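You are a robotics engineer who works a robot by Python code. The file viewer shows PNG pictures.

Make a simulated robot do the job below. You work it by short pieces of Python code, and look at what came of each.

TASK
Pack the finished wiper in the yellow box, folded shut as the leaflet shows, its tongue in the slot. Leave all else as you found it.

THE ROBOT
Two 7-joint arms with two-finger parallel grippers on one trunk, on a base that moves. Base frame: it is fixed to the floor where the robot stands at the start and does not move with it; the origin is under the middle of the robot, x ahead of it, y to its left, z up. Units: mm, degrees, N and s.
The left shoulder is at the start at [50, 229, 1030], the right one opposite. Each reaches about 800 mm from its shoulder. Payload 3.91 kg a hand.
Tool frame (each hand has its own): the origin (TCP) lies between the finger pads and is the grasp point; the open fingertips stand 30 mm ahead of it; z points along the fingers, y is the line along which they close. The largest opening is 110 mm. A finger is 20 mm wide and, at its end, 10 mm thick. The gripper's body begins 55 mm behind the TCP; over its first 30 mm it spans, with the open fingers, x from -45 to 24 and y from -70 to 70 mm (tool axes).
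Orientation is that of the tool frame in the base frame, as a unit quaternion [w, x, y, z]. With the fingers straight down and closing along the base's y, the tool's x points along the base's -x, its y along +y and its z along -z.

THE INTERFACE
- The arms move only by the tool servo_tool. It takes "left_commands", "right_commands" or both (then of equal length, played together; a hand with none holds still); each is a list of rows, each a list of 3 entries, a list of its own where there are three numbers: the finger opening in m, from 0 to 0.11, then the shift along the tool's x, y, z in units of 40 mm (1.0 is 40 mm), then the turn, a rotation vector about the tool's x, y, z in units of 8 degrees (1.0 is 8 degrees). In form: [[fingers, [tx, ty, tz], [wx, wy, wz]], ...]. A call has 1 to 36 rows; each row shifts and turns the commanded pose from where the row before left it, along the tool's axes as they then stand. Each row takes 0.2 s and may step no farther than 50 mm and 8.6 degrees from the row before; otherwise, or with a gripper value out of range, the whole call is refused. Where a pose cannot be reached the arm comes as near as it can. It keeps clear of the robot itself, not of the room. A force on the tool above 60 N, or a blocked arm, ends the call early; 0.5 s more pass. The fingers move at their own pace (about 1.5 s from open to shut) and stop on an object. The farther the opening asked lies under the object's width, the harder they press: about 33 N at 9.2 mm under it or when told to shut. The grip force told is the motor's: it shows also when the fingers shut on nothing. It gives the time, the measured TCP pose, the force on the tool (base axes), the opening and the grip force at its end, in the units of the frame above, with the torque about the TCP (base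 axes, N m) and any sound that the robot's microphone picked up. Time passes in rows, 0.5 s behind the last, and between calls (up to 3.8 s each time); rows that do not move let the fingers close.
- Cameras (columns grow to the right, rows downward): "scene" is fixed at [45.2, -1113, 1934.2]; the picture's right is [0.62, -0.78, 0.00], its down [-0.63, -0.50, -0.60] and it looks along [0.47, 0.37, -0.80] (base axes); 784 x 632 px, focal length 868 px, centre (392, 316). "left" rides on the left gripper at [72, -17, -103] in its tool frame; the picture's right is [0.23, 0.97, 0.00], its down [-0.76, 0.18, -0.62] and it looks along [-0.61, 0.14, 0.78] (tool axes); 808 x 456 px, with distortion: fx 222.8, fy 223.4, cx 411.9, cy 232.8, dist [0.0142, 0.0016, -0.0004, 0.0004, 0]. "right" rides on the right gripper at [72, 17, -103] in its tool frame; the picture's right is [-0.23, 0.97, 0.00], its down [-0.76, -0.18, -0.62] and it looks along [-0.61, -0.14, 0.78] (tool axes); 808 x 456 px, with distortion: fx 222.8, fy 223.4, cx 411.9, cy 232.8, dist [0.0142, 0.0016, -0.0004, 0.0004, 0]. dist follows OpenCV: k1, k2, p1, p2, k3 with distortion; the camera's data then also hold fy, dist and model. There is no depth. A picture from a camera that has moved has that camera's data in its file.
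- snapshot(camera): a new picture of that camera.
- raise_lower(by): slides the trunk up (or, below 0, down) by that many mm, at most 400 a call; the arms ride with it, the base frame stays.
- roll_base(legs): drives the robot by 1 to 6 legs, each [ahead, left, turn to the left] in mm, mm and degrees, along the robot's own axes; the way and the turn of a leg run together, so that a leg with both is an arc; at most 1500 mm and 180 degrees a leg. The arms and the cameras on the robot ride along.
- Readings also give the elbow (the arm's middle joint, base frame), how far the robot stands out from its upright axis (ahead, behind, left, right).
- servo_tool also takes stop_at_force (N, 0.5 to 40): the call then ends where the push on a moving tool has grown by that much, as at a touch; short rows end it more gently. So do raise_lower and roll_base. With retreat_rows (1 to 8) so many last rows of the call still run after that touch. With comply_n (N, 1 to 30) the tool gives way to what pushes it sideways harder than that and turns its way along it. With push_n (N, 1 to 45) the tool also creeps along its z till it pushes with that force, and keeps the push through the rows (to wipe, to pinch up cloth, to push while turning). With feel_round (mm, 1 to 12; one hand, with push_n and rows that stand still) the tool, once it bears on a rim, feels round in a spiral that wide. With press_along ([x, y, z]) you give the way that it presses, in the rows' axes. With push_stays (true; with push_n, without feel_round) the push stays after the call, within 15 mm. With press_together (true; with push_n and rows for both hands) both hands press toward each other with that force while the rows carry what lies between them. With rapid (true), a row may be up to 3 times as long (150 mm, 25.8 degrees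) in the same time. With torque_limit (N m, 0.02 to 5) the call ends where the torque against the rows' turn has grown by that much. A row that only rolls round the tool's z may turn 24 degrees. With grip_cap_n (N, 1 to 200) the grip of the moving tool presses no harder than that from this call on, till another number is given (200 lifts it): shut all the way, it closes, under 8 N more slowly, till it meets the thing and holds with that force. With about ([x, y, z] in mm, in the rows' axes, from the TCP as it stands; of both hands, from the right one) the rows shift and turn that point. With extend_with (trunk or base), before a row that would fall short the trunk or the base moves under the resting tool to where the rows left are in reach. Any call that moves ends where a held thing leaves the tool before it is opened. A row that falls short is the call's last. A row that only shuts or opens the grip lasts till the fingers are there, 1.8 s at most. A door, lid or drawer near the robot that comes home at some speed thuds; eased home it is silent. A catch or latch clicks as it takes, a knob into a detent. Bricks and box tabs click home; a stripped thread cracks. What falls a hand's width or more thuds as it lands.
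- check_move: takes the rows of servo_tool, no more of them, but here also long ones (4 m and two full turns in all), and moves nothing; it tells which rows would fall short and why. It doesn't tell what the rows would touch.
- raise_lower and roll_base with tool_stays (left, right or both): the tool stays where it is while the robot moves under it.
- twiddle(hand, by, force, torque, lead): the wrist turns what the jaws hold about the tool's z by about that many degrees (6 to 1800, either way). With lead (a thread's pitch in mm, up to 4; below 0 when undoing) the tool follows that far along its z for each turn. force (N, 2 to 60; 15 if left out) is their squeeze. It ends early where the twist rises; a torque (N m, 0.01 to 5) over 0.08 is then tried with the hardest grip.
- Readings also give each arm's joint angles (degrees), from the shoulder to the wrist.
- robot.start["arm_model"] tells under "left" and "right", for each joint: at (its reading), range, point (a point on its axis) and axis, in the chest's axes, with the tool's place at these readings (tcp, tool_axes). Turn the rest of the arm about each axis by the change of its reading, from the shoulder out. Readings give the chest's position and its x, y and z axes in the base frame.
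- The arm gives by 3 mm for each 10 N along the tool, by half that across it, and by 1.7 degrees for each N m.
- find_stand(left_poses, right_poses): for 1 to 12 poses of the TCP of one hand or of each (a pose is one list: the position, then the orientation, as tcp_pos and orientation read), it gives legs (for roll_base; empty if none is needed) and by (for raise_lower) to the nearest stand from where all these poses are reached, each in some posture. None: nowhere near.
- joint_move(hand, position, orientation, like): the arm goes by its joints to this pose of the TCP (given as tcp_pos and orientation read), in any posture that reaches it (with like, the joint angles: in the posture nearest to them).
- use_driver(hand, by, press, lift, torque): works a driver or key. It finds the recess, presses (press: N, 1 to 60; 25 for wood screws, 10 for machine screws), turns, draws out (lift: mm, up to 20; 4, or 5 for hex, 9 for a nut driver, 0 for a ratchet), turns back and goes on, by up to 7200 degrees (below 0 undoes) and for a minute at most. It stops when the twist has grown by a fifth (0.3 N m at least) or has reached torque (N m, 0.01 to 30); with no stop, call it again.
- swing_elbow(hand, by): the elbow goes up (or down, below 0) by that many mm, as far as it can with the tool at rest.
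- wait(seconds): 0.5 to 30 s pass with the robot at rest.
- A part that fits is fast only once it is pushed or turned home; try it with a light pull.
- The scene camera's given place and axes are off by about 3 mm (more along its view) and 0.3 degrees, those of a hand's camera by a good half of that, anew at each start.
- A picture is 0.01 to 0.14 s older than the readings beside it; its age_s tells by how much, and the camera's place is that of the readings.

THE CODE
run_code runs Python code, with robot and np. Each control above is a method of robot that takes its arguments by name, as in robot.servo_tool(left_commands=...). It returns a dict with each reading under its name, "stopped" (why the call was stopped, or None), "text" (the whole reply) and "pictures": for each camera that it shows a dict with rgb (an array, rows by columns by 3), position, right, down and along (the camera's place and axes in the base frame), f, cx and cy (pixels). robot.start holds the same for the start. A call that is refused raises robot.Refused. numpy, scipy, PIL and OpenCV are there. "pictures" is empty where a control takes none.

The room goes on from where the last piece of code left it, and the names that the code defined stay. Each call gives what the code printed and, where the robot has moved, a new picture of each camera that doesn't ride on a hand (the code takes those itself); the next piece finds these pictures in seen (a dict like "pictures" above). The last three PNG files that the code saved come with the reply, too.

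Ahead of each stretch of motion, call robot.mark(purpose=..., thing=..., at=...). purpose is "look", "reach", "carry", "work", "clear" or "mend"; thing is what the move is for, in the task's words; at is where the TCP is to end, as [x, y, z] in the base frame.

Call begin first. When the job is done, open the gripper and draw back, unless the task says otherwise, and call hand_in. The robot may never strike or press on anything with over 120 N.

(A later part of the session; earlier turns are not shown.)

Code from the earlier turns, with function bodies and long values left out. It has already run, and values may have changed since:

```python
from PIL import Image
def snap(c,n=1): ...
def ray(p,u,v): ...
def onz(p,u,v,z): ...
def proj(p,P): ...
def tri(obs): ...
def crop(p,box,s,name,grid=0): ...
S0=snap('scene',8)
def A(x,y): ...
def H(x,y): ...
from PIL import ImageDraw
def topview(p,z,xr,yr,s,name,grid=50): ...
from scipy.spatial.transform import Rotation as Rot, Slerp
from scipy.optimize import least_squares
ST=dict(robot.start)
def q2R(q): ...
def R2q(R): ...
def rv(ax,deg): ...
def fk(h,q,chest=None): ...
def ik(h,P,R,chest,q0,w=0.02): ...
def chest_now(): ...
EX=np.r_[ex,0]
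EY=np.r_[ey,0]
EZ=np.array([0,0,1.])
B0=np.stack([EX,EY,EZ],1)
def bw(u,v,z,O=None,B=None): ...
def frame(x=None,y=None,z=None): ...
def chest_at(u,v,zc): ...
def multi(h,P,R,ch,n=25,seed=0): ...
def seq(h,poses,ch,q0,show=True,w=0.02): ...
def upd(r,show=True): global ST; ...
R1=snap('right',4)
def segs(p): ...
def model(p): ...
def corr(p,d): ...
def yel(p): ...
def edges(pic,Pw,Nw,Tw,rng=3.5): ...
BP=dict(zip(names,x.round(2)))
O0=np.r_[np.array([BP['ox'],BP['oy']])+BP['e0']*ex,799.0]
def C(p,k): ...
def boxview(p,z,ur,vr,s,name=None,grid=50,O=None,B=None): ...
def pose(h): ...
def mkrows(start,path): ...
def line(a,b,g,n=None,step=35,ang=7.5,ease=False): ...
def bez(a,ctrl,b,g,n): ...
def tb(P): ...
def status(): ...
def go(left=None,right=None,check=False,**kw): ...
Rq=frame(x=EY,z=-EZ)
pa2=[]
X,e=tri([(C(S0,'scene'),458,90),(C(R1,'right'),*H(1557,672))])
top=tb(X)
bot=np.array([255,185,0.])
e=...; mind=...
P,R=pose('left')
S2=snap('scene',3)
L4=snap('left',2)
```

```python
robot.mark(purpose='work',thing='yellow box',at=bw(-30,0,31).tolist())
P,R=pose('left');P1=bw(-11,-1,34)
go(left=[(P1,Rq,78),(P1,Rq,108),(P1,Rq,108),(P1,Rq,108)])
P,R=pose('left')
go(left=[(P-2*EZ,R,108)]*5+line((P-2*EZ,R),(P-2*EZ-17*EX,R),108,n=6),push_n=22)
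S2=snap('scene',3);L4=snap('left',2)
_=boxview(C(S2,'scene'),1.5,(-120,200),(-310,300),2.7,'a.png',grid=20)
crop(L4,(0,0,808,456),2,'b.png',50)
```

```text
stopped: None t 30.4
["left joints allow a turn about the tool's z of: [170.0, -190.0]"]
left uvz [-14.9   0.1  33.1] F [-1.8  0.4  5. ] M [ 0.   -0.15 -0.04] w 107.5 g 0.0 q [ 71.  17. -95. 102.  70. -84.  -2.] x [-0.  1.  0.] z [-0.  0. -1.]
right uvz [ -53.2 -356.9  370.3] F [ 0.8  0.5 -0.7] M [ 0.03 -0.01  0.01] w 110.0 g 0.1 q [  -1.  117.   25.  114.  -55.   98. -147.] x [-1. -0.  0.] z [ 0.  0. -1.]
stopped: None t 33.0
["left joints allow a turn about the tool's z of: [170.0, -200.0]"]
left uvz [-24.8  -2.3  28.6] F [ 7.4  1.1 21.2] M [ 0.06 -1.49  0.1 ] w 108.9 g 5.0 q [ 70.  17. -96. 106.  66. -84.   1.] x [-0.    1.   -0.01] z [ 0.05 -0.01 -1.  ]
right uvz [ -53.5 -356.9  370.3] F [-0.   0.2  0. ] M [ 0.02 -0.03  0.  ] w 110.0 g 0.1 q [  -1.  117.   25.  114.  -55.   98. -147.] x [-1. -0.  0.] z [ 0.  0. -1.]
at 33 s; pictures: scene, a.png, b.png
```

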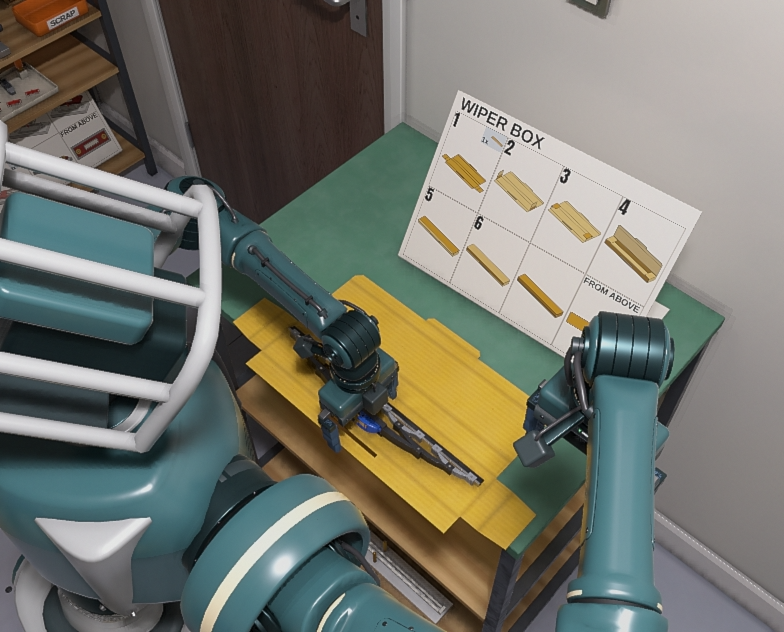

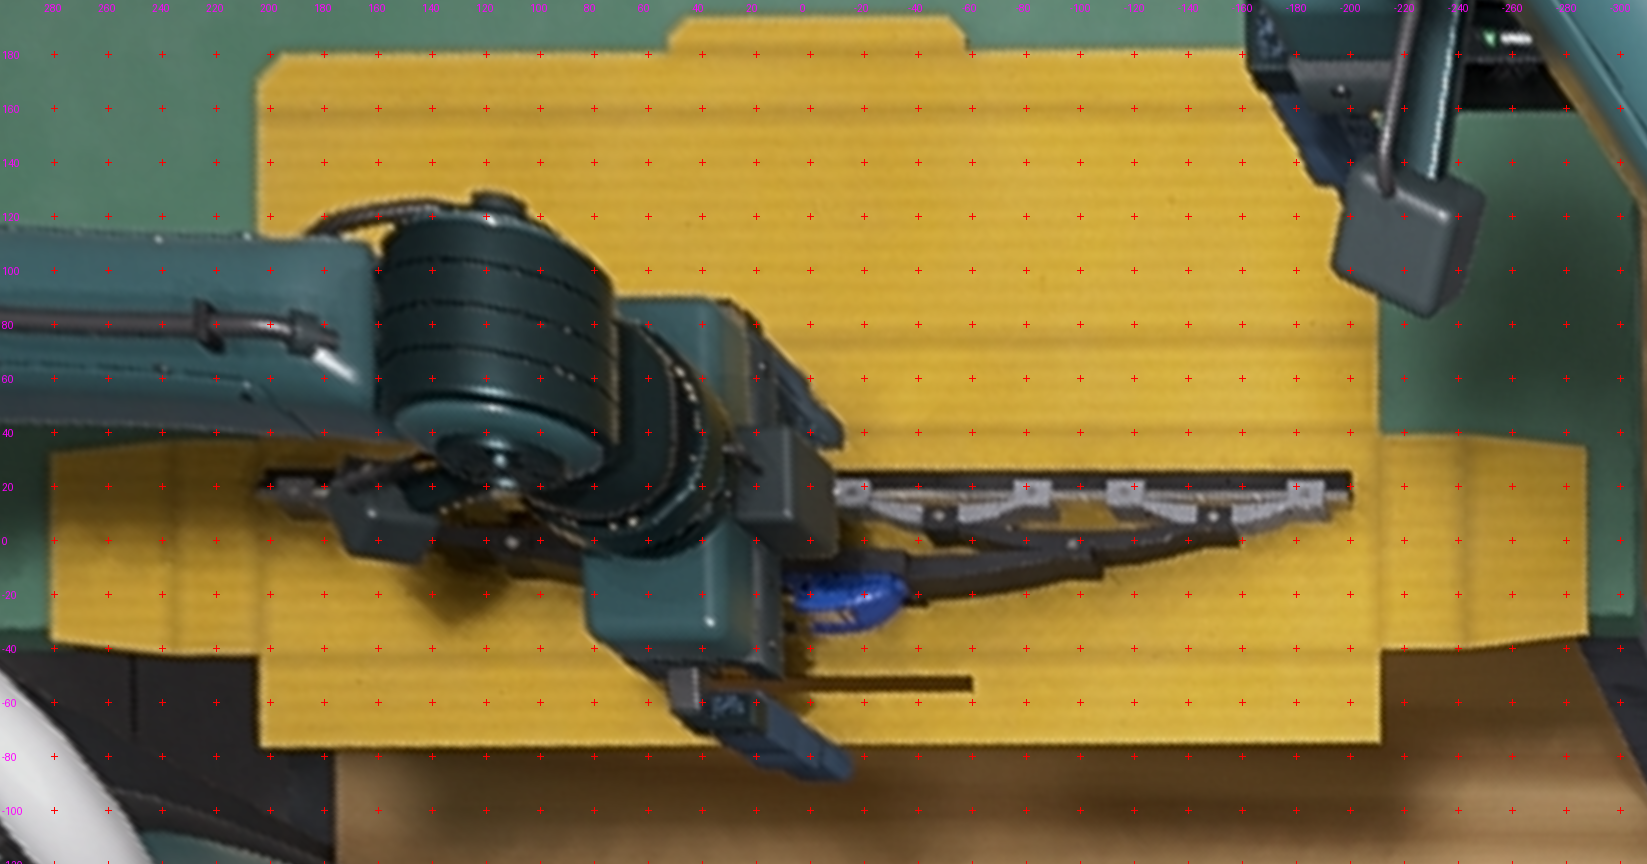

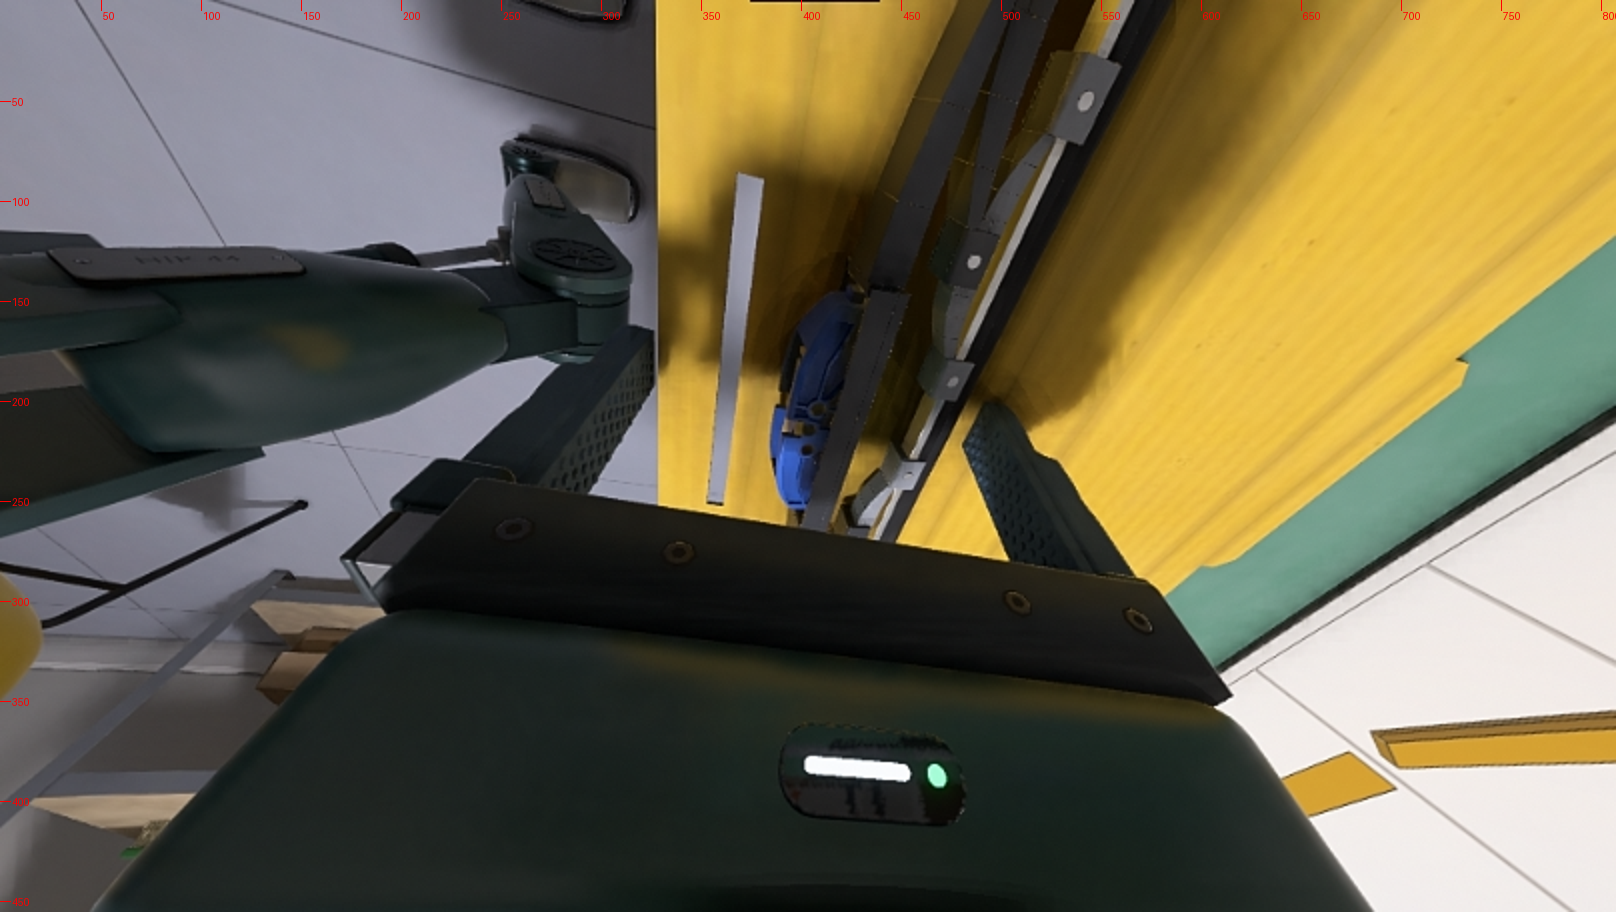

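```python
def fitblank(pics,init,z=801.6,keep=None,it=4):
    x=np.array(init,float)
    base={k:float(v) for k,v in BP.items()};e0=base['e0']
    for k in['fw','e0','e1','f0','f1','lip','ton','s0','s1']: base[k]-=e0
    base.update(tw=55,sw=57)
    def mod(x):
        c=bw(x[0],x[1],0);return model({**base,'ox':c[0],'oy':c[1],'yaw':-5.04+x[2],'z':z})
    for i in range(it):
        Pw,Nw,Tw=mod(x);E=[edges(p,Pw,Nw,Tw) for p in pics]
        def f(x):
            Pw=mod(x)[0];r=[]
            for p,e in zip(pics,E):
                if not e: continue
                uv=proj(p,Pw[[a[0] for a in e]]);r+=list(np.sum((uv-np.array([a[1] for a in e]))*np.array([a[2] for a in e]),1))
            return np.array(r)
        s=least_squares(f,x,loss='soft_l1',f_scale=.5);x=s.x
    print('blank',x,[len(e) for e in E],np.std(s.fun).round(2));return x
xb=fitblank([C(S2,'scene')],[-41,-3,0.2])
def setbox(x):
    global OB,BB
    OB=bw(x[0],x[1],0);BB=rv(EZ,x[2])@B0
setbox(xb)
def bb(u,v,z): return OB+BB@np.array([u,v,z],float)
LH,HW,GD,ZH=207.5,32.0,21.0,0.8
def endpose(s,t1,t2,depth,xs=1,dz=0,gd=None):
    gd=GD if gd is None else gd
    r=np.radians;th=t1+t2
    R=rv(BB[:,0],s*th)@frame(x=BB[:,1]*s*xs,z=BB[:,0])
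    return bb(depth-30,s*(LH+HW*np.cos(r(t1))+gd*np.cos(r(th))),ZH+dz+HW*np.sin(r(t1))+gd*np.sin(r(th))),R
ch=chest_now()
fold=[(0,0),(45,0),(90,0),(105,45),(100,95)]
def tiltpose(p,al,sh=0):
    c=bb(81.3,0,0.8);M=rv(BB[:,1],al);return c+M@(p[0]-c)+sh*BB[:,0],M@p[1]
for h,s in[('left',1),('right',-1)]:
  for xs in (1,-1):
    print(h,xs)
    a=pose(h);b=endpose(s,0,0,-25,xs)
    mid=[(a[0]+60*EZ,a[1],0)] if h=='left' else []
    ps=mid+line(mid[-1] if mid else a,b,0,n=8)+[endpose(s,*t,22,xs) for t in fold]+[tiltpose(endpose(s,90,90,22,xs),al,al*.7) for al in (25,50)]
    seq(h,[p[:2] for p in ps],ch,ST[h+'_joint angles'])
```

```text
blank [-41.24  -3.36   0.27] [105] 0.12
left 1
[ 76.  17. -91. 110.  73. -90.   3.] 0.0 elbow [-41. 299. 284.]
[ 75.  23. -96. 121.  59. -89.  10.] 0.0 elbow [-51. 330. 281.]
[  73.   28. -102.  131.   42.  -91.   16.] 0.0 elbow [-64. 356. 275.]
[  71.   33. -111.  137.   23.  -94.   21.] 0.0 elbow [-80. 379. 265.]
[  68.   37. -122.  140.    1.  -97.   25.] 0.0 elbow [-99. 400. 253.]
[  65.   41. -132.  138.  -20. -101.   29.] 0.0 elbow [-118.  417.  243.]
[  61.   43. -141.  133.  -39. -105.   34.] 0.0 elbow [-135.  429.  233.]
[  57.   44. -147.  125.  -52. -110.   40.] 0.0 elbow [-149.  434.  221.]
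[  51.   46. -147.  115.  -64. -115.   44.] 0.0 elbow [-170.  441.  206.]
[  56.   46. -144.  113.  -59. -108.   47.] 0.0 elbow [-157.  442.  222.]
[  62.   46. -147.  121.  -57. -111.   -3.] 0.0 elbow [-144.  442.  240.]
[  62.   40. -144.  124.  -54. -115.  -54.] 0.0 elbow [-125.  417.  231.]
[  57.   36. -139.  121.  -54. -115. -117.] 0.0 elbow [-125.  400.  208.]
[  56.   35. -140.  118.  -53. -115. -159.] 0.0 elbow [-125.  394.  201.]
[  70.   49. -128.  137.  -23.  -92. -155.] 0.0 elbow [-136.  450.  276.]
[  87.   52. -116.  132.   27.  -72. -172.] 0.0 elbow [-131.  460.  340.]
left -1
[ 76.  17. -91. 110.  73. -90.   3.] 0.0 elbow [-41. 299. 284.]
[ 67.  33. -87. 122.  65. -76.  14.] 0.0 elbow [-84. 380. 256.]
[ 56.  49. -83. 130.  55. -58.  24.] 0.0 elbow [-152.  447.  239.]
[ 40.  62. -77. 134.  39. -37.  39.] 0.0 elbow [-227.  491.  238.]
[  3.  66. -51. 133.  16. -18.  59.] 0.0 elbow [-314.  503.  222.]
[-32.  53. -20. 128.  13.  -3.  60.] 0.0 elbow [-422.  467.  185.]
[-43.  38. -11. 123.  18.  11.  60.] 0.0 elbow [-489.  413.  167.]
[-47.  26.  -7. 118.  24.  22.  63.] 0.0 elbow [-526.  358.  155.]
[-49.  15.  -4. 115.  32.  27.  68.] 0.0 elbow [-546.  303.  147.]
[-41.  13.  -3. 113.  33.  21.  67.] 0.0 elbow [-515.  293.  117.]
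[-43.   4.   1. 121.  10.  12.  39.] 0.0 elbow [-530.  245.  120.]
[-44.  -5.  -2. 124. -16.  10.  10.] 0.0 elbow [-533.  195.  123.]
[-44. -16.  -0. 121. -44.  16. -29.] 0.0 elbow [-525.  138.  131.]
[-43. -23.   5. 118. -57.  23. -64.] 0.0 elbow [-511.  105.  135.]
[-31.   0. -11. 137. -16. -42. -79.] 0.0 elbow [-473.  224.   82.]
[ -1.  -4.  -8. 132.  -8. -92. -87.] 0.0 elbow [-317.  199.   50.]
right 1
[   1.  112.   22.  129.  -70.   92. -145.] 0.0 elbow [-314. -517.  484.]
[   0.  108.   18.  143.  -89.   87. -141.] 0.0 elbow [-312. -525.  463.]
[ -22.  111.   27.  144. -107.   82. -140.] 48.6 elbow [-270. -519.  462.]
[ -57.  116.   39.  144. -141.   85. -128.] 82.8 elbow [-197. -505.  426.]
[ -66.  147.   16.  144. -164.   93.  -94.] 75.6 elbow [ -82. -396.  449.]
[ -66.  147.   18.  144. -164.   95. -103.] 111.5 elbow [ -82. -395.  449.]
[ -66.  147.   21.  144. -164.   95. -114.] 177.4 elbow [ -82. -394.  450.]
[ -66.  147.   24.  144. -164.   93. -126.] 249.4 elbow [ -82. -394.  450.]
[ -66.  147.   25.  144. -164.   94. -127.] 234.0 elbow [ -81. -393.  451.]
[ -66.  147.   28.  144. -164.   96. -172.] 212.0 elbow [ -81. -392.  451.]
[ -66.  147.   17.  144. -164.  105. -172.] 299.6 elbow [ -82. -396.  449.]
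[ -66.  147.   -8.  144. -164.  115. -172.] 510.9 elbow [ -86. -403.  447.]
[ -66.  147.  -33.  140. -164.  115. -172.] 666.6 elbow [ -91. -410.  447.]
[ -66.  147.  -20.  144. -164.  115. -172.] 659.0 elbow [ -89. -406.  447.]
[ -66.  147.  -13.  144. -164.  115. -172.] 725.9 elbow [ -87. -404.  446.]
right -1
[   6.   97.   23.  125.  -67.   96. -131.] 0.0 elbow [-316. -539.  406.]
[  37.  117.  -27.  136.  -63.   60. -134.] 0.0 elbow [-395. -514.  474.]
[  40.  123.  -47.  144.  -73.   33. -127.] 1.8 elbow [-420. -501.  488.]
[  44.  118.  -71.  144. -101.   12. -109.] 24.4 elbow [-415. -515.  458.]
[ 107.  127. -140.  144. -133.   18. -102.] 21.3 elbow [-492. -490.  292.]
[ 104.  134. -147.  144. -164.    7.  -74.] 45.0 elbow [-527. -464.  292.]
[  52.   72. -136.  130.  -74.  -83. -150.] 0.0 elbow [-253. -523.  281.]
[  38.   55. -128.  115.  -73. -103. -140.] 0.0 elbow [-223. -479.  203.]
[  43.   55. -125.  113.  -68.  -97. -139.] 0.0 elbow [-209. -477.  212.]
[  61.   45. -147.  115.  -57. -109. -172.] 42.6 elbow [-141. -445.  236.]
[  53.   39. -147.   82.  -60. -104. -172.] 231.7 elbow [-141. -416.  197.]
[  29.   21. -147.    2.  -69.  -86. -172.] 378.9 elbow [-201. -334.   96.]
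[  87.    3. -147.  124. -164.  115. -130.] 137.8 elbow [ -22. -235.  327.]
[  98.   14. -147.  137. -164.  103. -121.] 59.9 elbow [ -28. -295.  383.]
[ 114.   36. -147.  132. -153.   59. -147.] 0.0 elbow [ -87. -403.  447.]
at 33 s; pictures: none, as the robot has not moved
```

```python
XS=-1
a=pose('left');b=endpose(1,0,0,-22,XS)
up=(a[0]+np.array([0,0,28.])-2*EX,Rq,108)
pl=[(a[0]+np.array([0,0,10.])-1*EX,Rq,108),up]+bez(up,[bw(-27,0,130),bw(-170,262,130),bw(-150,260,0)],b,14,30)
def body(P,R,g):
    pts=[[sx*10,sy*(g/2+10),30] for sx in(1,-1) for sy in(1,-1)]+[[x,y,z] for x in(-45,24) for y in(-80,80) for z in(-55,-120)]+[[100,y,z] for y in(-40,40) for z in(-85,-125)]
    return (np.array(pts)@R.T+P-O0)@B0
def clear(P,R,g):
    X=body(P,R,g);return np.min(np.hypot(np.maximum(0,-78-X[:,0]),np.maximum(0,X[:,2]-2)))
print([round(clear(*p)) for p in pl])
print([round(np.degrees(np.linalg.norm(Rot.from_matrix(p[1].T@q[1]).as_rotvec())),1) for p,q in zip(pl,pl[1:])][-3:])
go(left=pl,check=True)
tail=[endpose(1,*t,22,XS)+(0,) for t in fold]+[tiltpose(endpose(1,90,90,22,XS),al,al*.7)+(0,) for al in (25,50)]
go(left=pl[1::3]+tail,check=True)
Pr,Rr=endpose(-1,0,0,-60,XS);Pr=Pr+70*EZ
qr,e=ik('right',Pr,Rr,ch,[-40,13,3,113,-10,21,100]);print(qr,e)
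q0=np.array(ST['right_joint angles'])
for t in np.linspace(0,1,11):
    P,R,pts=fk('right',q0+(qr-q0)*t,ch);print(tb(P).round(0),round(clear(P,R,110)))
```

```text
[7, 25, 30, 36, 42, 47, 52, 56, 59, 62, 64, 66, 67, 67, 66, 65, 63, 61, 59, 56, 53, 49, 44, 39, 32, 24, 16, 11, 4, 0, 0, 0]
[np.float64(6.0), np.float64(6.0), np.float64(6.0)]
left hand would fall short: row 21, 22, 23, 24, 25, 26, 27, 28, 29, 30, 31, 32 (row 21: joint 3 at its end (1 is at the shoulder); short by 15.0 mm and 6.0 degrees; another posture of the arm reaches the last pose; with extend_with the robot looks for a place from which the rows are in reach)
left hand would fall short: row 8, 9, 10, 11, 12, 13, 14, 15, 16, 17 (row 8: joint 3 at its end (1 is at the shoulder); short by 44.0 mm and 18.0 degrees; another posture of the arm reaches the last pose; with extend_with the robot looks for a place from which the rows are in reach)
[-61.46   1.44   6.49 130.78  -5.32  20.74 101.36] 0.0034226969853635774
[ -54. -355.  371.] 339
[ -53. -326.  311.] 262
[ -58. -293.  267.] 221
[ -66. -262.  238.] 209
[ -71. -239.  220.] 151
[ -73. -226.  206.] 113
[ -74. -223.  190.] 89
[ -76. -230.  169.] 43
[ -85. -242.  141.] 42
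[-102. -255.  107.] 54
[-130. -264.   71.] 22
at 33 s; pictures: scene
```

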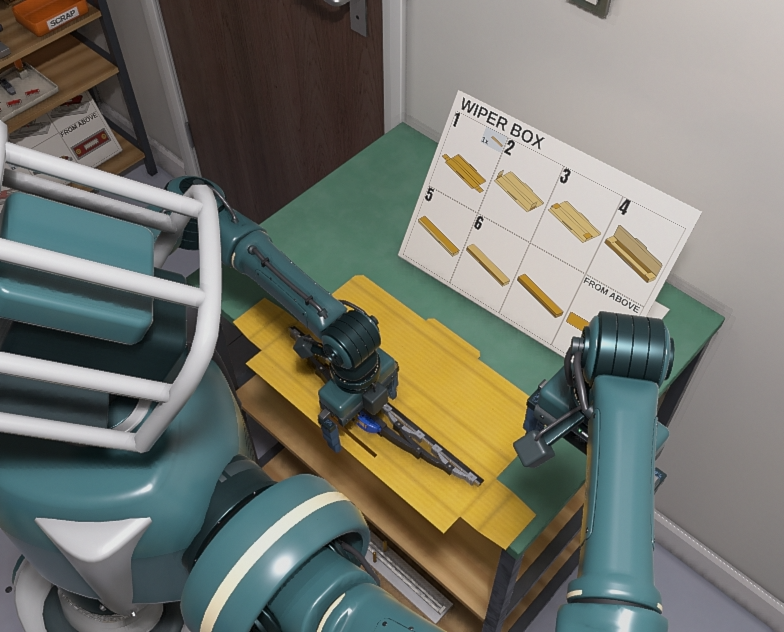

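```python
Pl0=bw(-30,15,95)
ql0,e=ik('left',Pl0,Rq,ch,ST['left_joint angles'])
Pl,Rl=endpose(1,0,0,-32,XS);Pl=Pl+45*EZ
ql,e=ik('left',Pl,Rl,ch,[-40,13,-3,113,10,21,85]);print(ql0,ql,e)
for t in np.linspace(0,1,11):
    P,R,pts=fk('left',ql0+(ql-ql0)*t,ch);print(tb(P).round(0),round(clear(P,R,110)))
Pr,Rr=endpose(-1,0,0,-32,XS);Pr=Pr+45*EZ
qr,e=ik('right',Pr,Rr,ch,[-40,13,3,113,-10,21,100]);print(qr,e)
for t in np.linspace(0,1,11):
    P,R,pts=fk('right',q0+(qr-q0)*t,ch);print(tb(P).round(0),round(clear(P,R,110)))
```

```text
[ 75.93  20.29 -89.77 111.56  76.07 -90.51   0.94] [-54.29   6.74   2.56 125.01  12.22  19.29  84.48] 0.0024884610887802435
[-30.  15.  95.] 63
[-55. -54.  90.] 50
[ -65. -106.  106.] 56
[ -57. -133.  131.] 71
[ -32. -130.  149.] 83
[ -1. -98. 152.] 75
[ 22. -41. 136.] 52
[ 26.  33. 107.] 23
[  4. 114.  75.] 0
[-42. 191.  52.] 0
[-104.  257.   46.] 0
[-53.87   1.9    5.7  124.93  -5.78  18.98 101.18] 0.002437721263101399
[ -54. -355.  371.] 339
[ -50. -328.  316.] 266
[ -50. -297.  275.] 226
[ -52. -270.  247.] 220
[ -52. -250.  228.] 161
[ -49. -239.  211.] 116
[ -47. -239.  191.] 83
[ -49. -246.  164.] 28
[ -57. -255.  129.] 12
[ -74. -263.   89.] 28
[-102. -264.   46.] 0
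at 33 s; pictures: none, as the robot has not moved
```

```python
def jpath(h,qa,qb,g=110):
    return [round(clear(*fk(h,qa+(qb-qa)*t,ch)[:2],g)) for t in np.linspace(0,1,11)]
Pl0=bw(-40,150,125);Rl0=rv(EZ,20)@Rq
ql0,e=ik('left',Pl0,Rl0,ch,ST['left_joint angles']);print(ql0)
for pit,u,z in[(0,-105,90),(20,-100,110),(30,-95,130),(40,-85,140)]:
    for h,s,qa in[('left',1,ql0),('right',-1,q0)]:
        R=rv(EY,pit)@endpose(s,0,0,0,XS)[1];P=bw(u,s*262,z)
        q,e=ik(h,P,R,ch,[-35,15,0,125,0,-20,90],w=.05);print(pit,h,q.round(0),round(e,1),jpath(h,qa,q))
```

```text
[ 78.09  47.5  -86.41 127.53  80.5  -90.76   9.47]
0 left [-58.   5.   6. 134.   5.  13.  93.] 0.0 [93, 71, 66, 76, 93, 101, 91, 72, 46, 25, 23]
0 right [-58.   4.   5. 134.   4.  13.  93.] 0.0 [339, 263, 226, 226, 169, 128, 104, 56, 41, 53, 23]
20 left [-55.   8.   9. 144.   9. -17.  92.] 27.8 [93, 73, 67, 73, 85, 95, 94, 81, 58, 31, 15]
20 right [-56.   8.   7. 144.   4. -16.  97.] 28.9 [339, 263, 228, 238, 191, 152, 130, 80, 59, 64, 14]
30 left [-47.  11.  12. 144.  16. -33.  91.] 64.9 [93, 78, 73, 77, 85, 91, 89, 75, 52, 25, 4]
30 right [-49.  15.   8. 144.   7. -31. 101.] 66.6 [339, 269, 239, 254, 219, 178, 156, 100, 70, 60, 2]
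40 left [-29.  22.  12. 144.  21. -64. 100.] 79.7 [93, 86, 84, 85, 86, 85, 80, 69, 53, 34, 17]
40 right [-31.  28.   8. 144.  17. -61. 109.] 82.4 [339, 281, 266, 297, 279, 238, 216, 155, 114, 79, 13]
at 33 s; pictures: none, as the robot has not moved
```

```python
a=pose('left')
robot.mark(purpose='reach',thing='left end flap of the yellow box',at=endpose(1,0,0,9,XS)[0].tolist())
p1=(a[0]+14*EZ+2*EX,a[1],108)
go(left=[p1]+bez(p1,[bw(-22,0,115)],(Pl0,Rl0),108,8))
def jm(h,P,R,like):
    r=upd(robot.joint_move(hand=h,position=[float(x) for x in P],orientation=R2q(R),like=[float(x) for x in like]),False);print(r['stopped'],r['time_s']);status();return r
jm('left',bw(-105,258,90),endpose(1,0,0,0,XS)[1],[-58,5,6,134,5,13,93])
robot.mark(purpose='reach',thing='right end flap of the yellow box',at=endpose(-1,0,0,9,XS)[0].tolist())
jm('right',bw(-105,-264,90),endpose(-1,0,0,0,XS)[1],[-58,4,5,134,4,13,93])
L5=snap('left',2);R5=snap('right',2);S3=snap('scene',3)
crop(L5,(0,0,808,456),2,'a.png',50);crop(R5,(0,0,808,456),2,'b.png',50)
```

```text
stopped: None t 35.2
["left joints allow a turn about the tool's z of: [180.0, -160.0]"]
left uvz [-39.5 150.6 116.9] F [-0.7  0.9 -0.6] M [ 0.   -0.04  0.  ] w 107.9 g 0.0 q [ 76.  47. -85. 125.  82. -92.   8.] x [-0.34  0.94  0.03] z [-0.06  0.01 -1.  ]
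right uvz [ -52.8 -356.9  370.2] F [-0.  -0.7  0.8] M [-0.05  0.03 -0.02] w 110.0 g 0.0 q [  -1.  117.   25.  115.  -55.   98. -147.] x [-1. -0.  0.] z [ 0.  0. -1.]
None 40.2
left uvz [-105.   258.2   89.5] F [ 0.6 -0.1 -0.5] M [ 0.04 -0.03  0.02] w 107.9 g 0.0 q [-58.   5.   5. 134.   8.  13.  90.] x [ 0. -1.  0.] z [ 1.  0. -0.]
right uvz [ -52.8 -357.   370.1] F [ 0.3 -0.3 -0.1] M [-0.04 -0.   -0.01] w 110.0 g 0.0 q [  -1.  117.   25.  115.  -55.   98. -147.] x [-1. -0.  0.] z [ 0.  0. -1.]
None 45.4
left uvz [-105.2  258.2   89.7] F [0.6 0.8 0.9] M [-0.01 -0.    0.02] w 107.9 g 0.2 q [-58.   4.   6. 135.   4.  13.  93.] x [ 0. -1.  0.] z [ 1.  0. -0.]
right uvz [-106.2 -263.6   89.9] F [ 0.9 -0.4 -0.4] M [ 0.03 -0.01  0.02] w 110.0 g 0.0 q [-58.   5.   5. 135.   6.  14.  92.] x [-0.  1.  0.] z [ 1.  0. -0.]
at 45 s; pictures: scene, a.png, b.png
```

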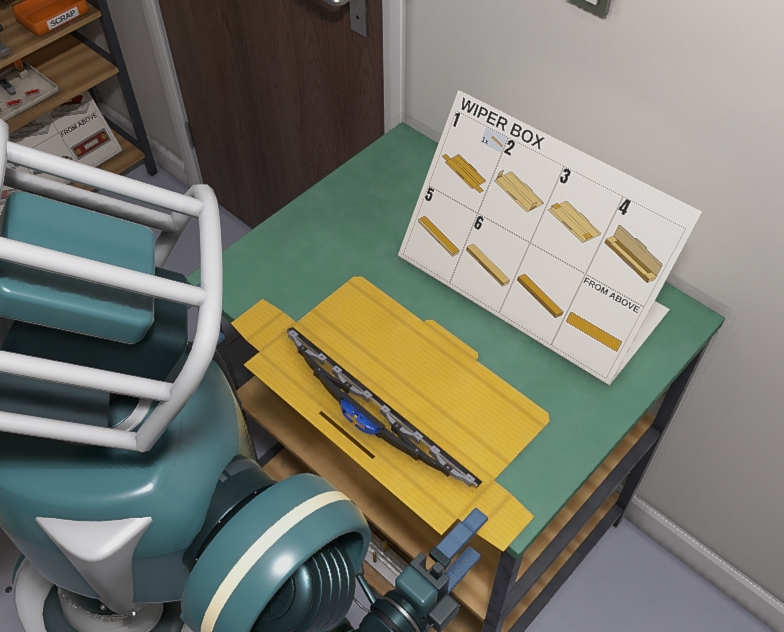

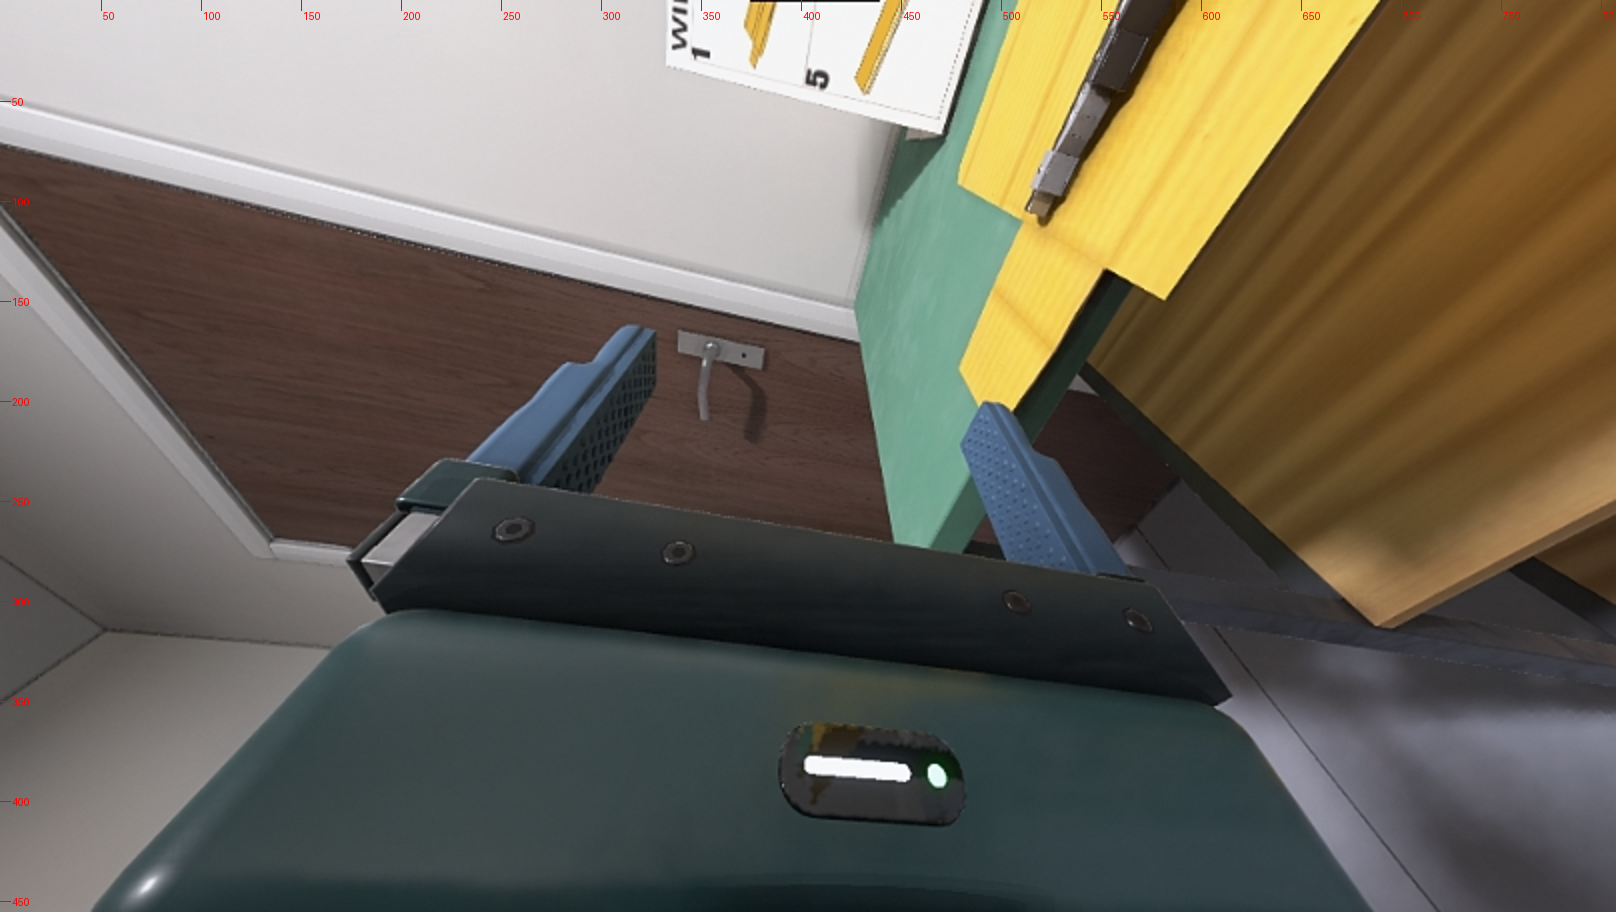

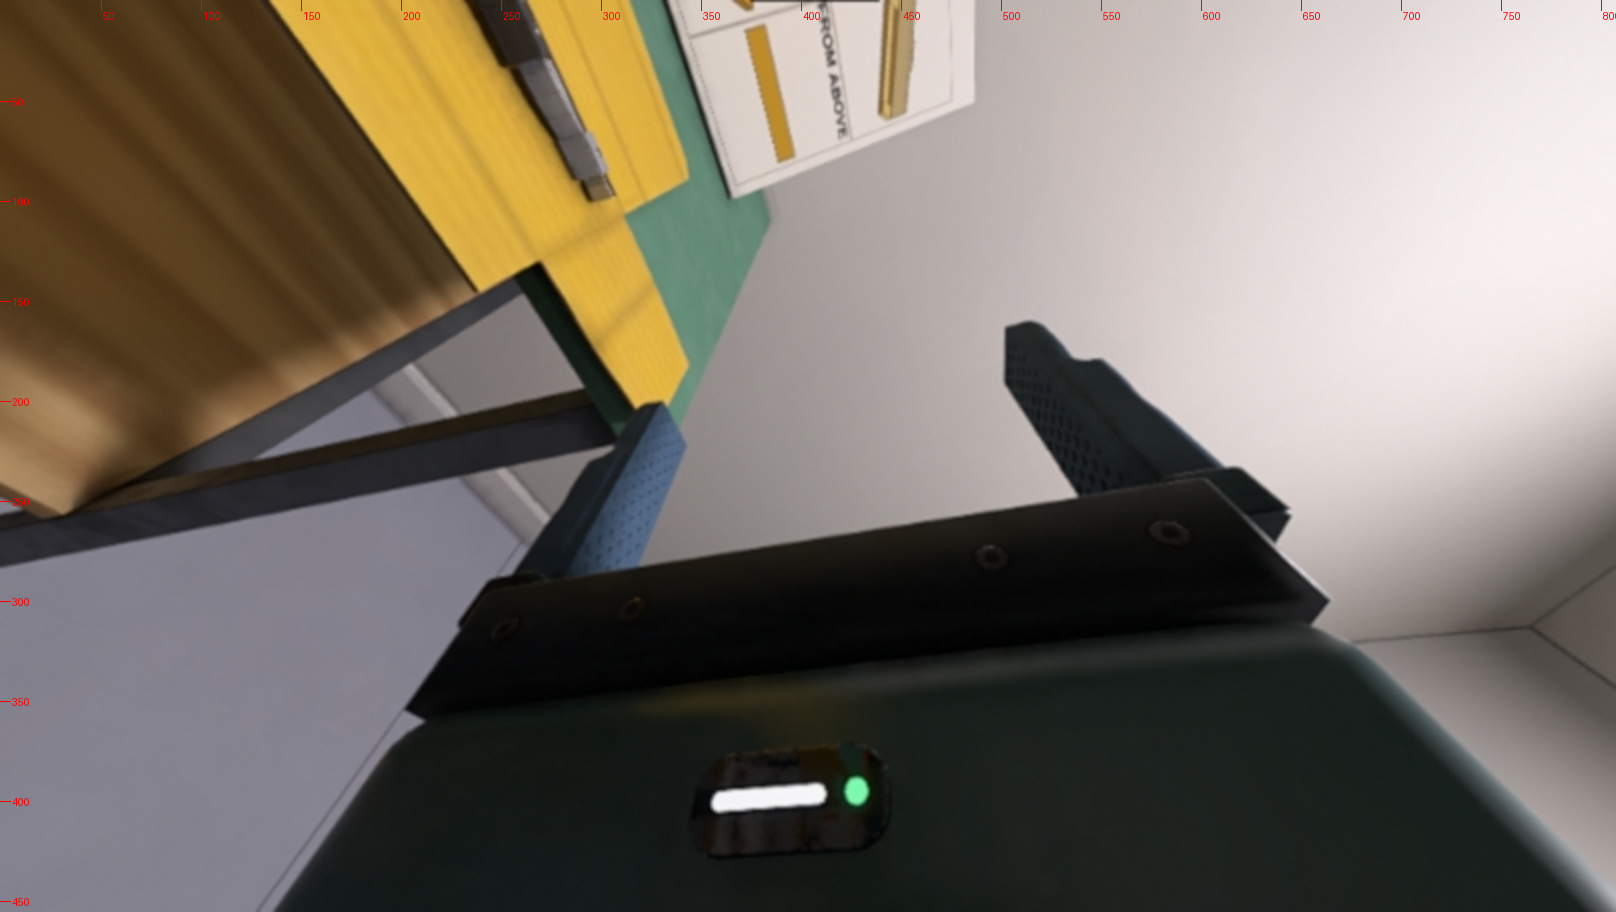

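```python
xb=fitblank([C(S3,'scene')],[-43,-3,0.2]);setbox(xb)
fitblank([C(L5,'left')],xb);fitblank([C(R5,'right')],xb)
_=boxview(C(S3,'scene'),1.6,(-60,250),(-310,310),2.6,'a.png',grid=20,O=OB,B=BB)
a=boxview(C(L5,'left'),1.6,(-50,130),(130,330),4,grid=20,O=OB,B=BB)[3];b=boxview(C(R5,'right'),1.6,(-50,130),(-330,-130),4,grid=20,O=OB,B=BB)[3]
im=Image.new('RGB',(1600,720));im.paste(a,(0,0));im.paste(b,(800,0));im.save('b.png')
```

```text
blank [-45.25  -3.02   0.24] [149] 0.17
blank [-47.93  -3.35   0.24] [54] 0.15
blank [-41.23  -4.24   0.4 ] [57] 0.35
at 45 s; pictures: a.png, b.png
```

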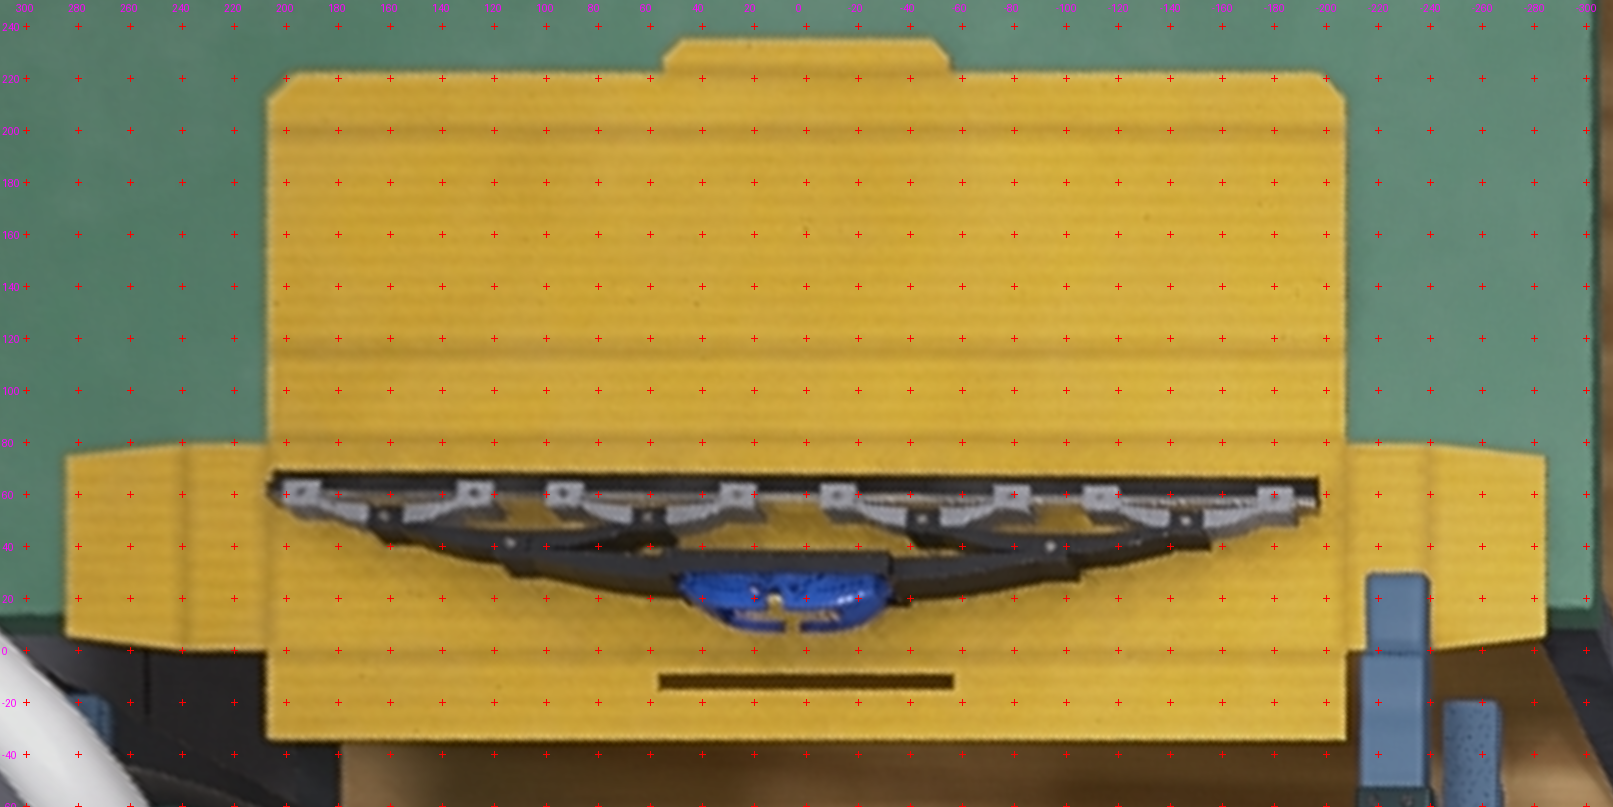

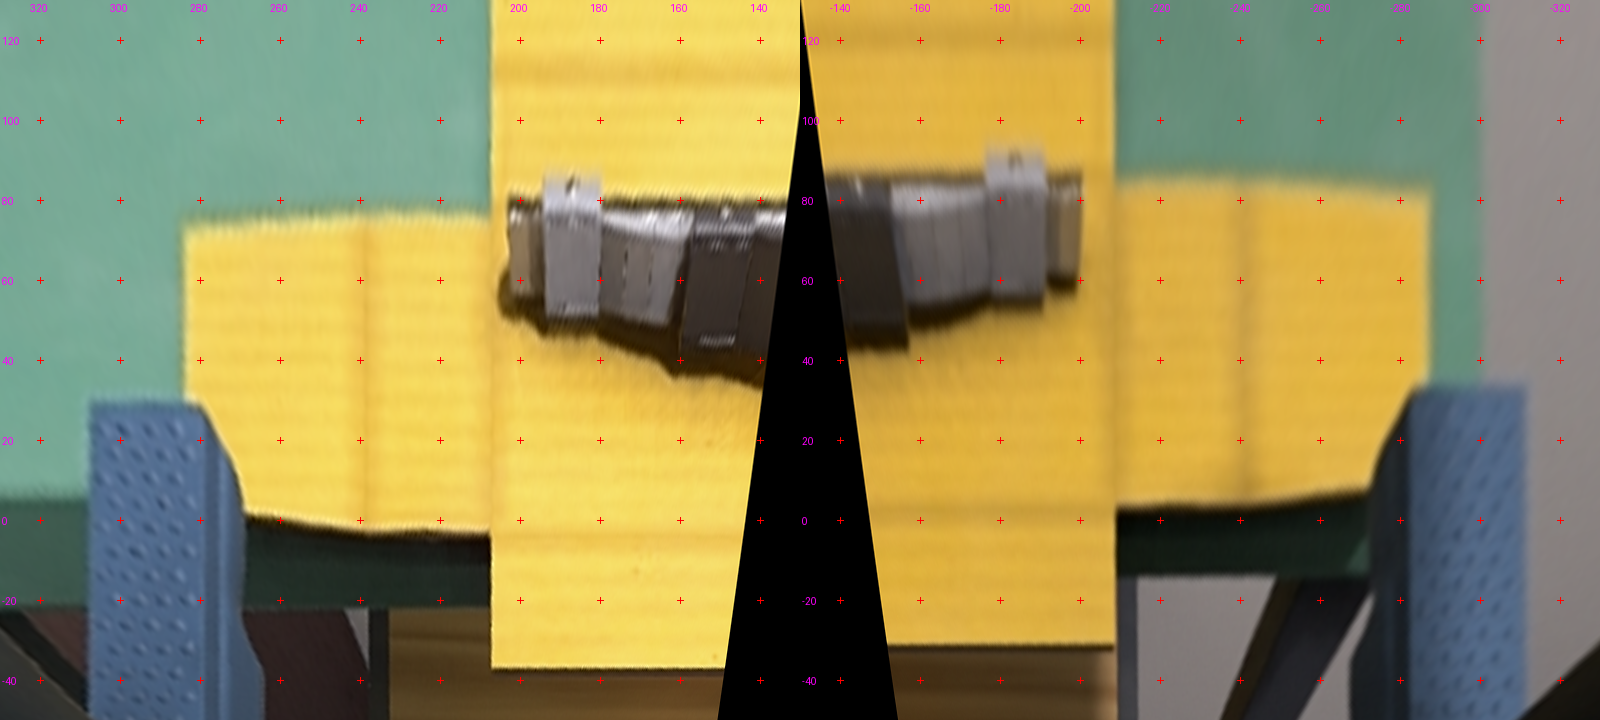

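```python
pl=bez(pose('left'),[bb(-55,260,5)],endpose(1,0,0,-4,XS),18,7)
pr=bez(pose('right'),[bb(-55,-260,5)],endpose(-1,0,0,-4,XS),18,7)
go(left=pl,right=pr)
L6=snap('left',2);R6=snap('right',2)
crop(L6,(300,100,520,300),5,'a.png',20);crop(R6,(300,100,520,300),5,'b.png',20)
```

```text
stopped: None t 47.3
["left joints allow a turn about the tool's z of: [60.0, -130.0]", "right joints allow a turn about the tool's z of: [130.0, -70.0]"]
left uvz [-78.6 257.1   1.9] F [ 0.  -0.4 -0.1] M [-0.03 -0.03  0.02] w 72.8 g 0.2 q [-46.   5.   3. 114.   4.  22.  92.] x [ 0.01 -1.   -0.  ] z [1.   0.01 0.01]
right uvz [ -77.5 -261.9    1. ] F [ 0.2  0.6 -1. ] M [ 0.03  0.04 -0.01] w 18.1 g 0.0 q [-46.   6.   2. 114.   6.  22.  90.] x [-0.01  1.   -0.  ] z [1.   0.01 0.  ]
at 50 s; pictures: scene, a.png, b.png
```

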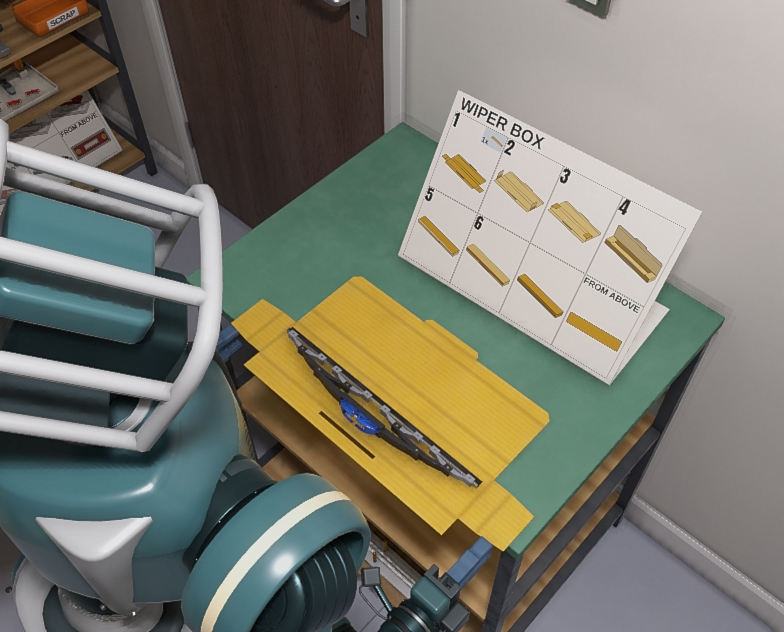

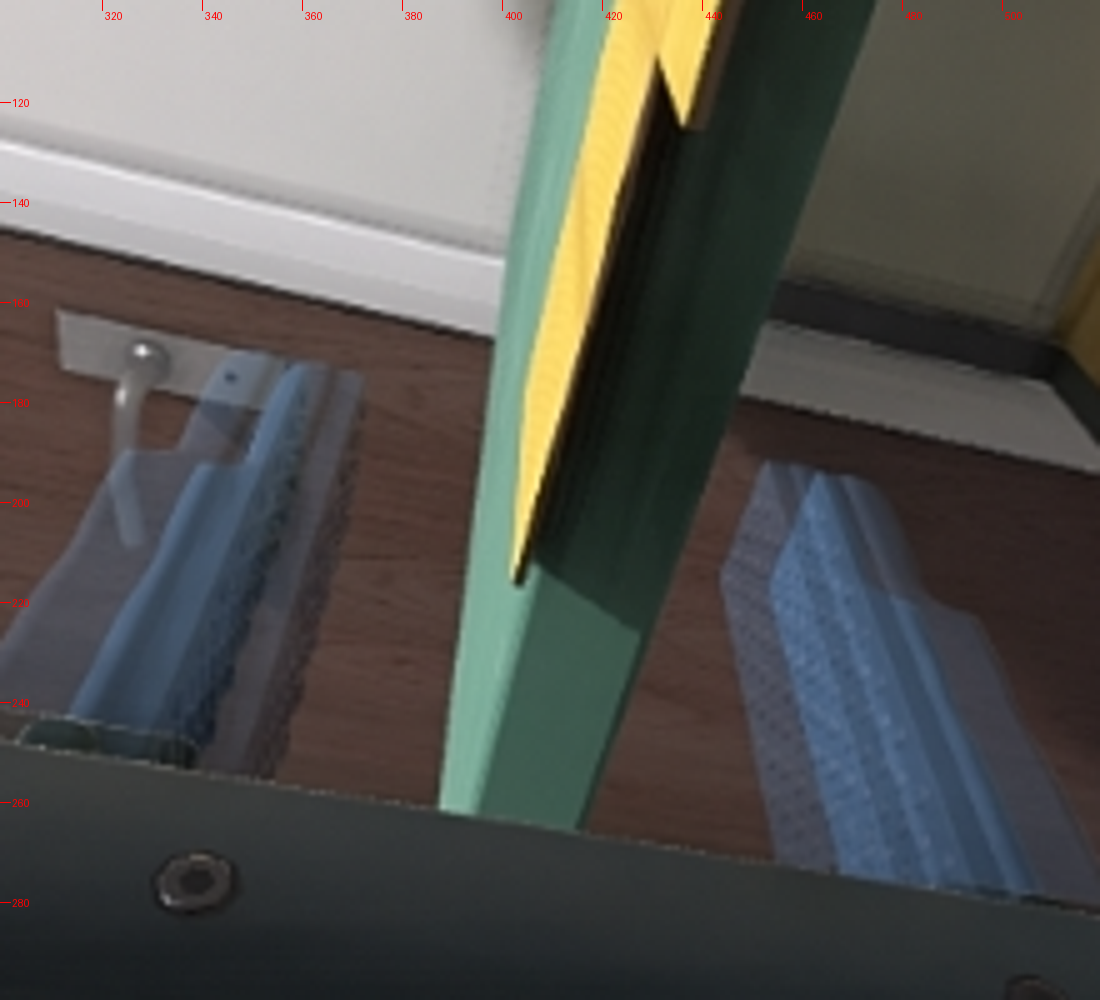

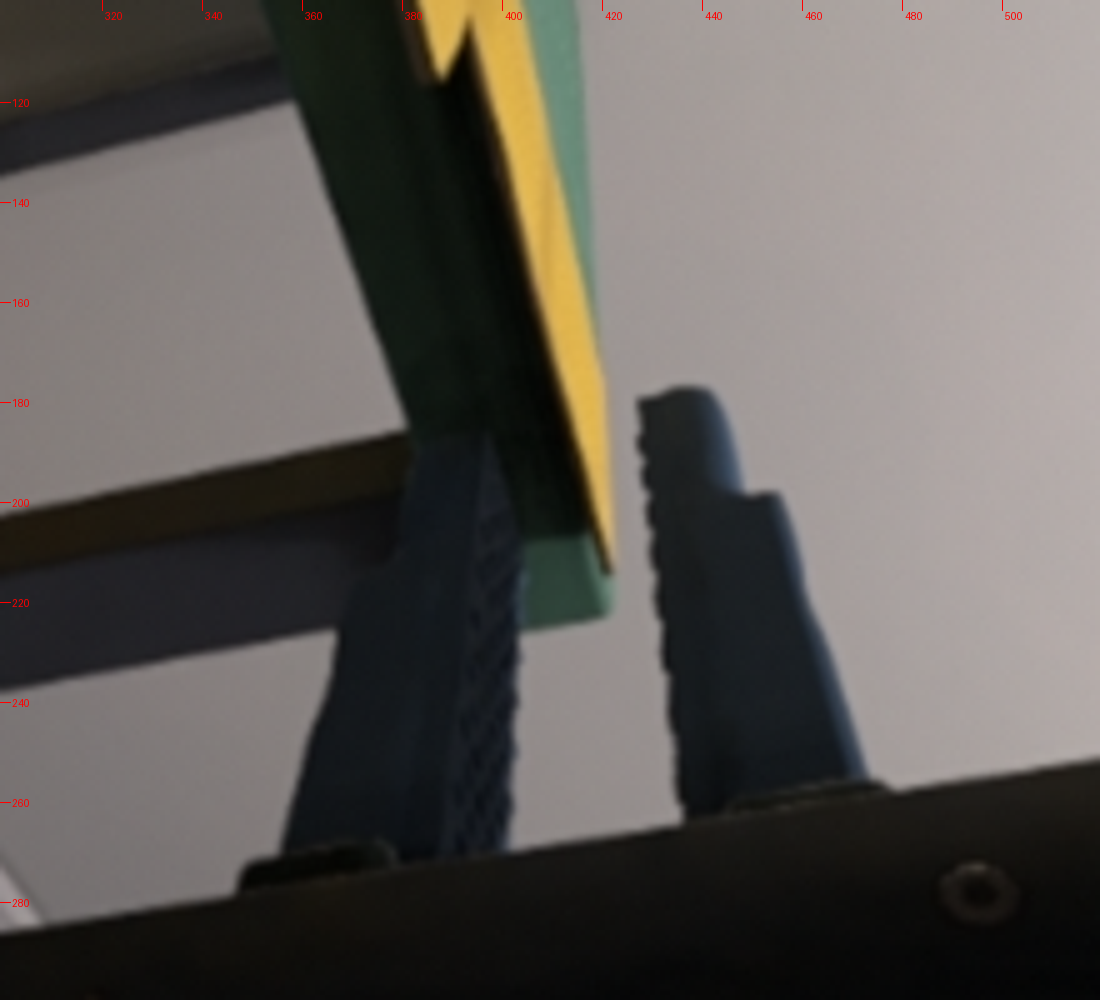

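```python
L6=snap('left',3);R6=snap('right',3)
upd(robot.snapshot(camera='left'),False);status()
def overlay(p,box,s,name,pts=[],lines=[],grid=20):
    crop(p,box,s,name,grid);im=Image.open(name);d=ImageDraw.Draw(im)
    T=lambda uv:((uv[0]+.5-box[0])*s,(uv[1]+.5-box[1])*s)
    for P,c in pts:
        for uv in proj(p,P):
            x,y=T(uv);d.ellipse([x-2,y-2,x+2,y+2],fill=c)
    for P,c in lines:
        P=np.array(P);Q=np.vstack([np.linspace(a,b,8) for a,b in zip(P[:-1],P[1:])])
        d.line([T(uv) for uv in proj(p,Q)],fill=c,width=1)
    im.save(name);return im
def tips(h,w):
    P,R=pose(h);return np.array([[x,y*w/2,30] for x in(10,-10) for y in(1,-1)])@R.T+P
ims=[]
for h,p,s in[('left',L6,1),('right',R6,-1)]:
    fl=[bb(u,s*v,1.6) for u,v in[(-34.9,150),(-34.9,207.6),(0,207.6),(0,239.5),(5,284.7),(74.5,284.7),(79.5,239.5),(79.5,207.6)]]
    ims.append(overlay(p,(350,100,470,240),7,'t.png',[(tips(h,18),(255,0,0))],[(fl,(255,0,255))]))
im=Image.new('RGB',(1680,980));im.paste(ims[0],(0,0));im.paste(ims[1],(840,0));im.save('a.png')
```

```text
left uvz [-78.6 257.1   1.9] F [ 0.  -0.4 -0.1] M [-0.03 -0.03  0.02] w 72.8 g 0.2 q [-46.   5.   3. 114.   4.  22.  92.] x [ 0.01 -1.   -0.  ] z [1.   0.01 0.01]
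right uvz [ -77.5 -261.9    1. ] F [ 0.2  0.6 -1. ] M [ 0.03  0.04 -0.01] w 18.1 g 0.0 q [-46.   6.   2. 114.   6.  22.  90.] x [-0.01  1.   -0.  ] z [1.   0.01 0.  ]
at 50 s; pictures: t.png, a.png
```

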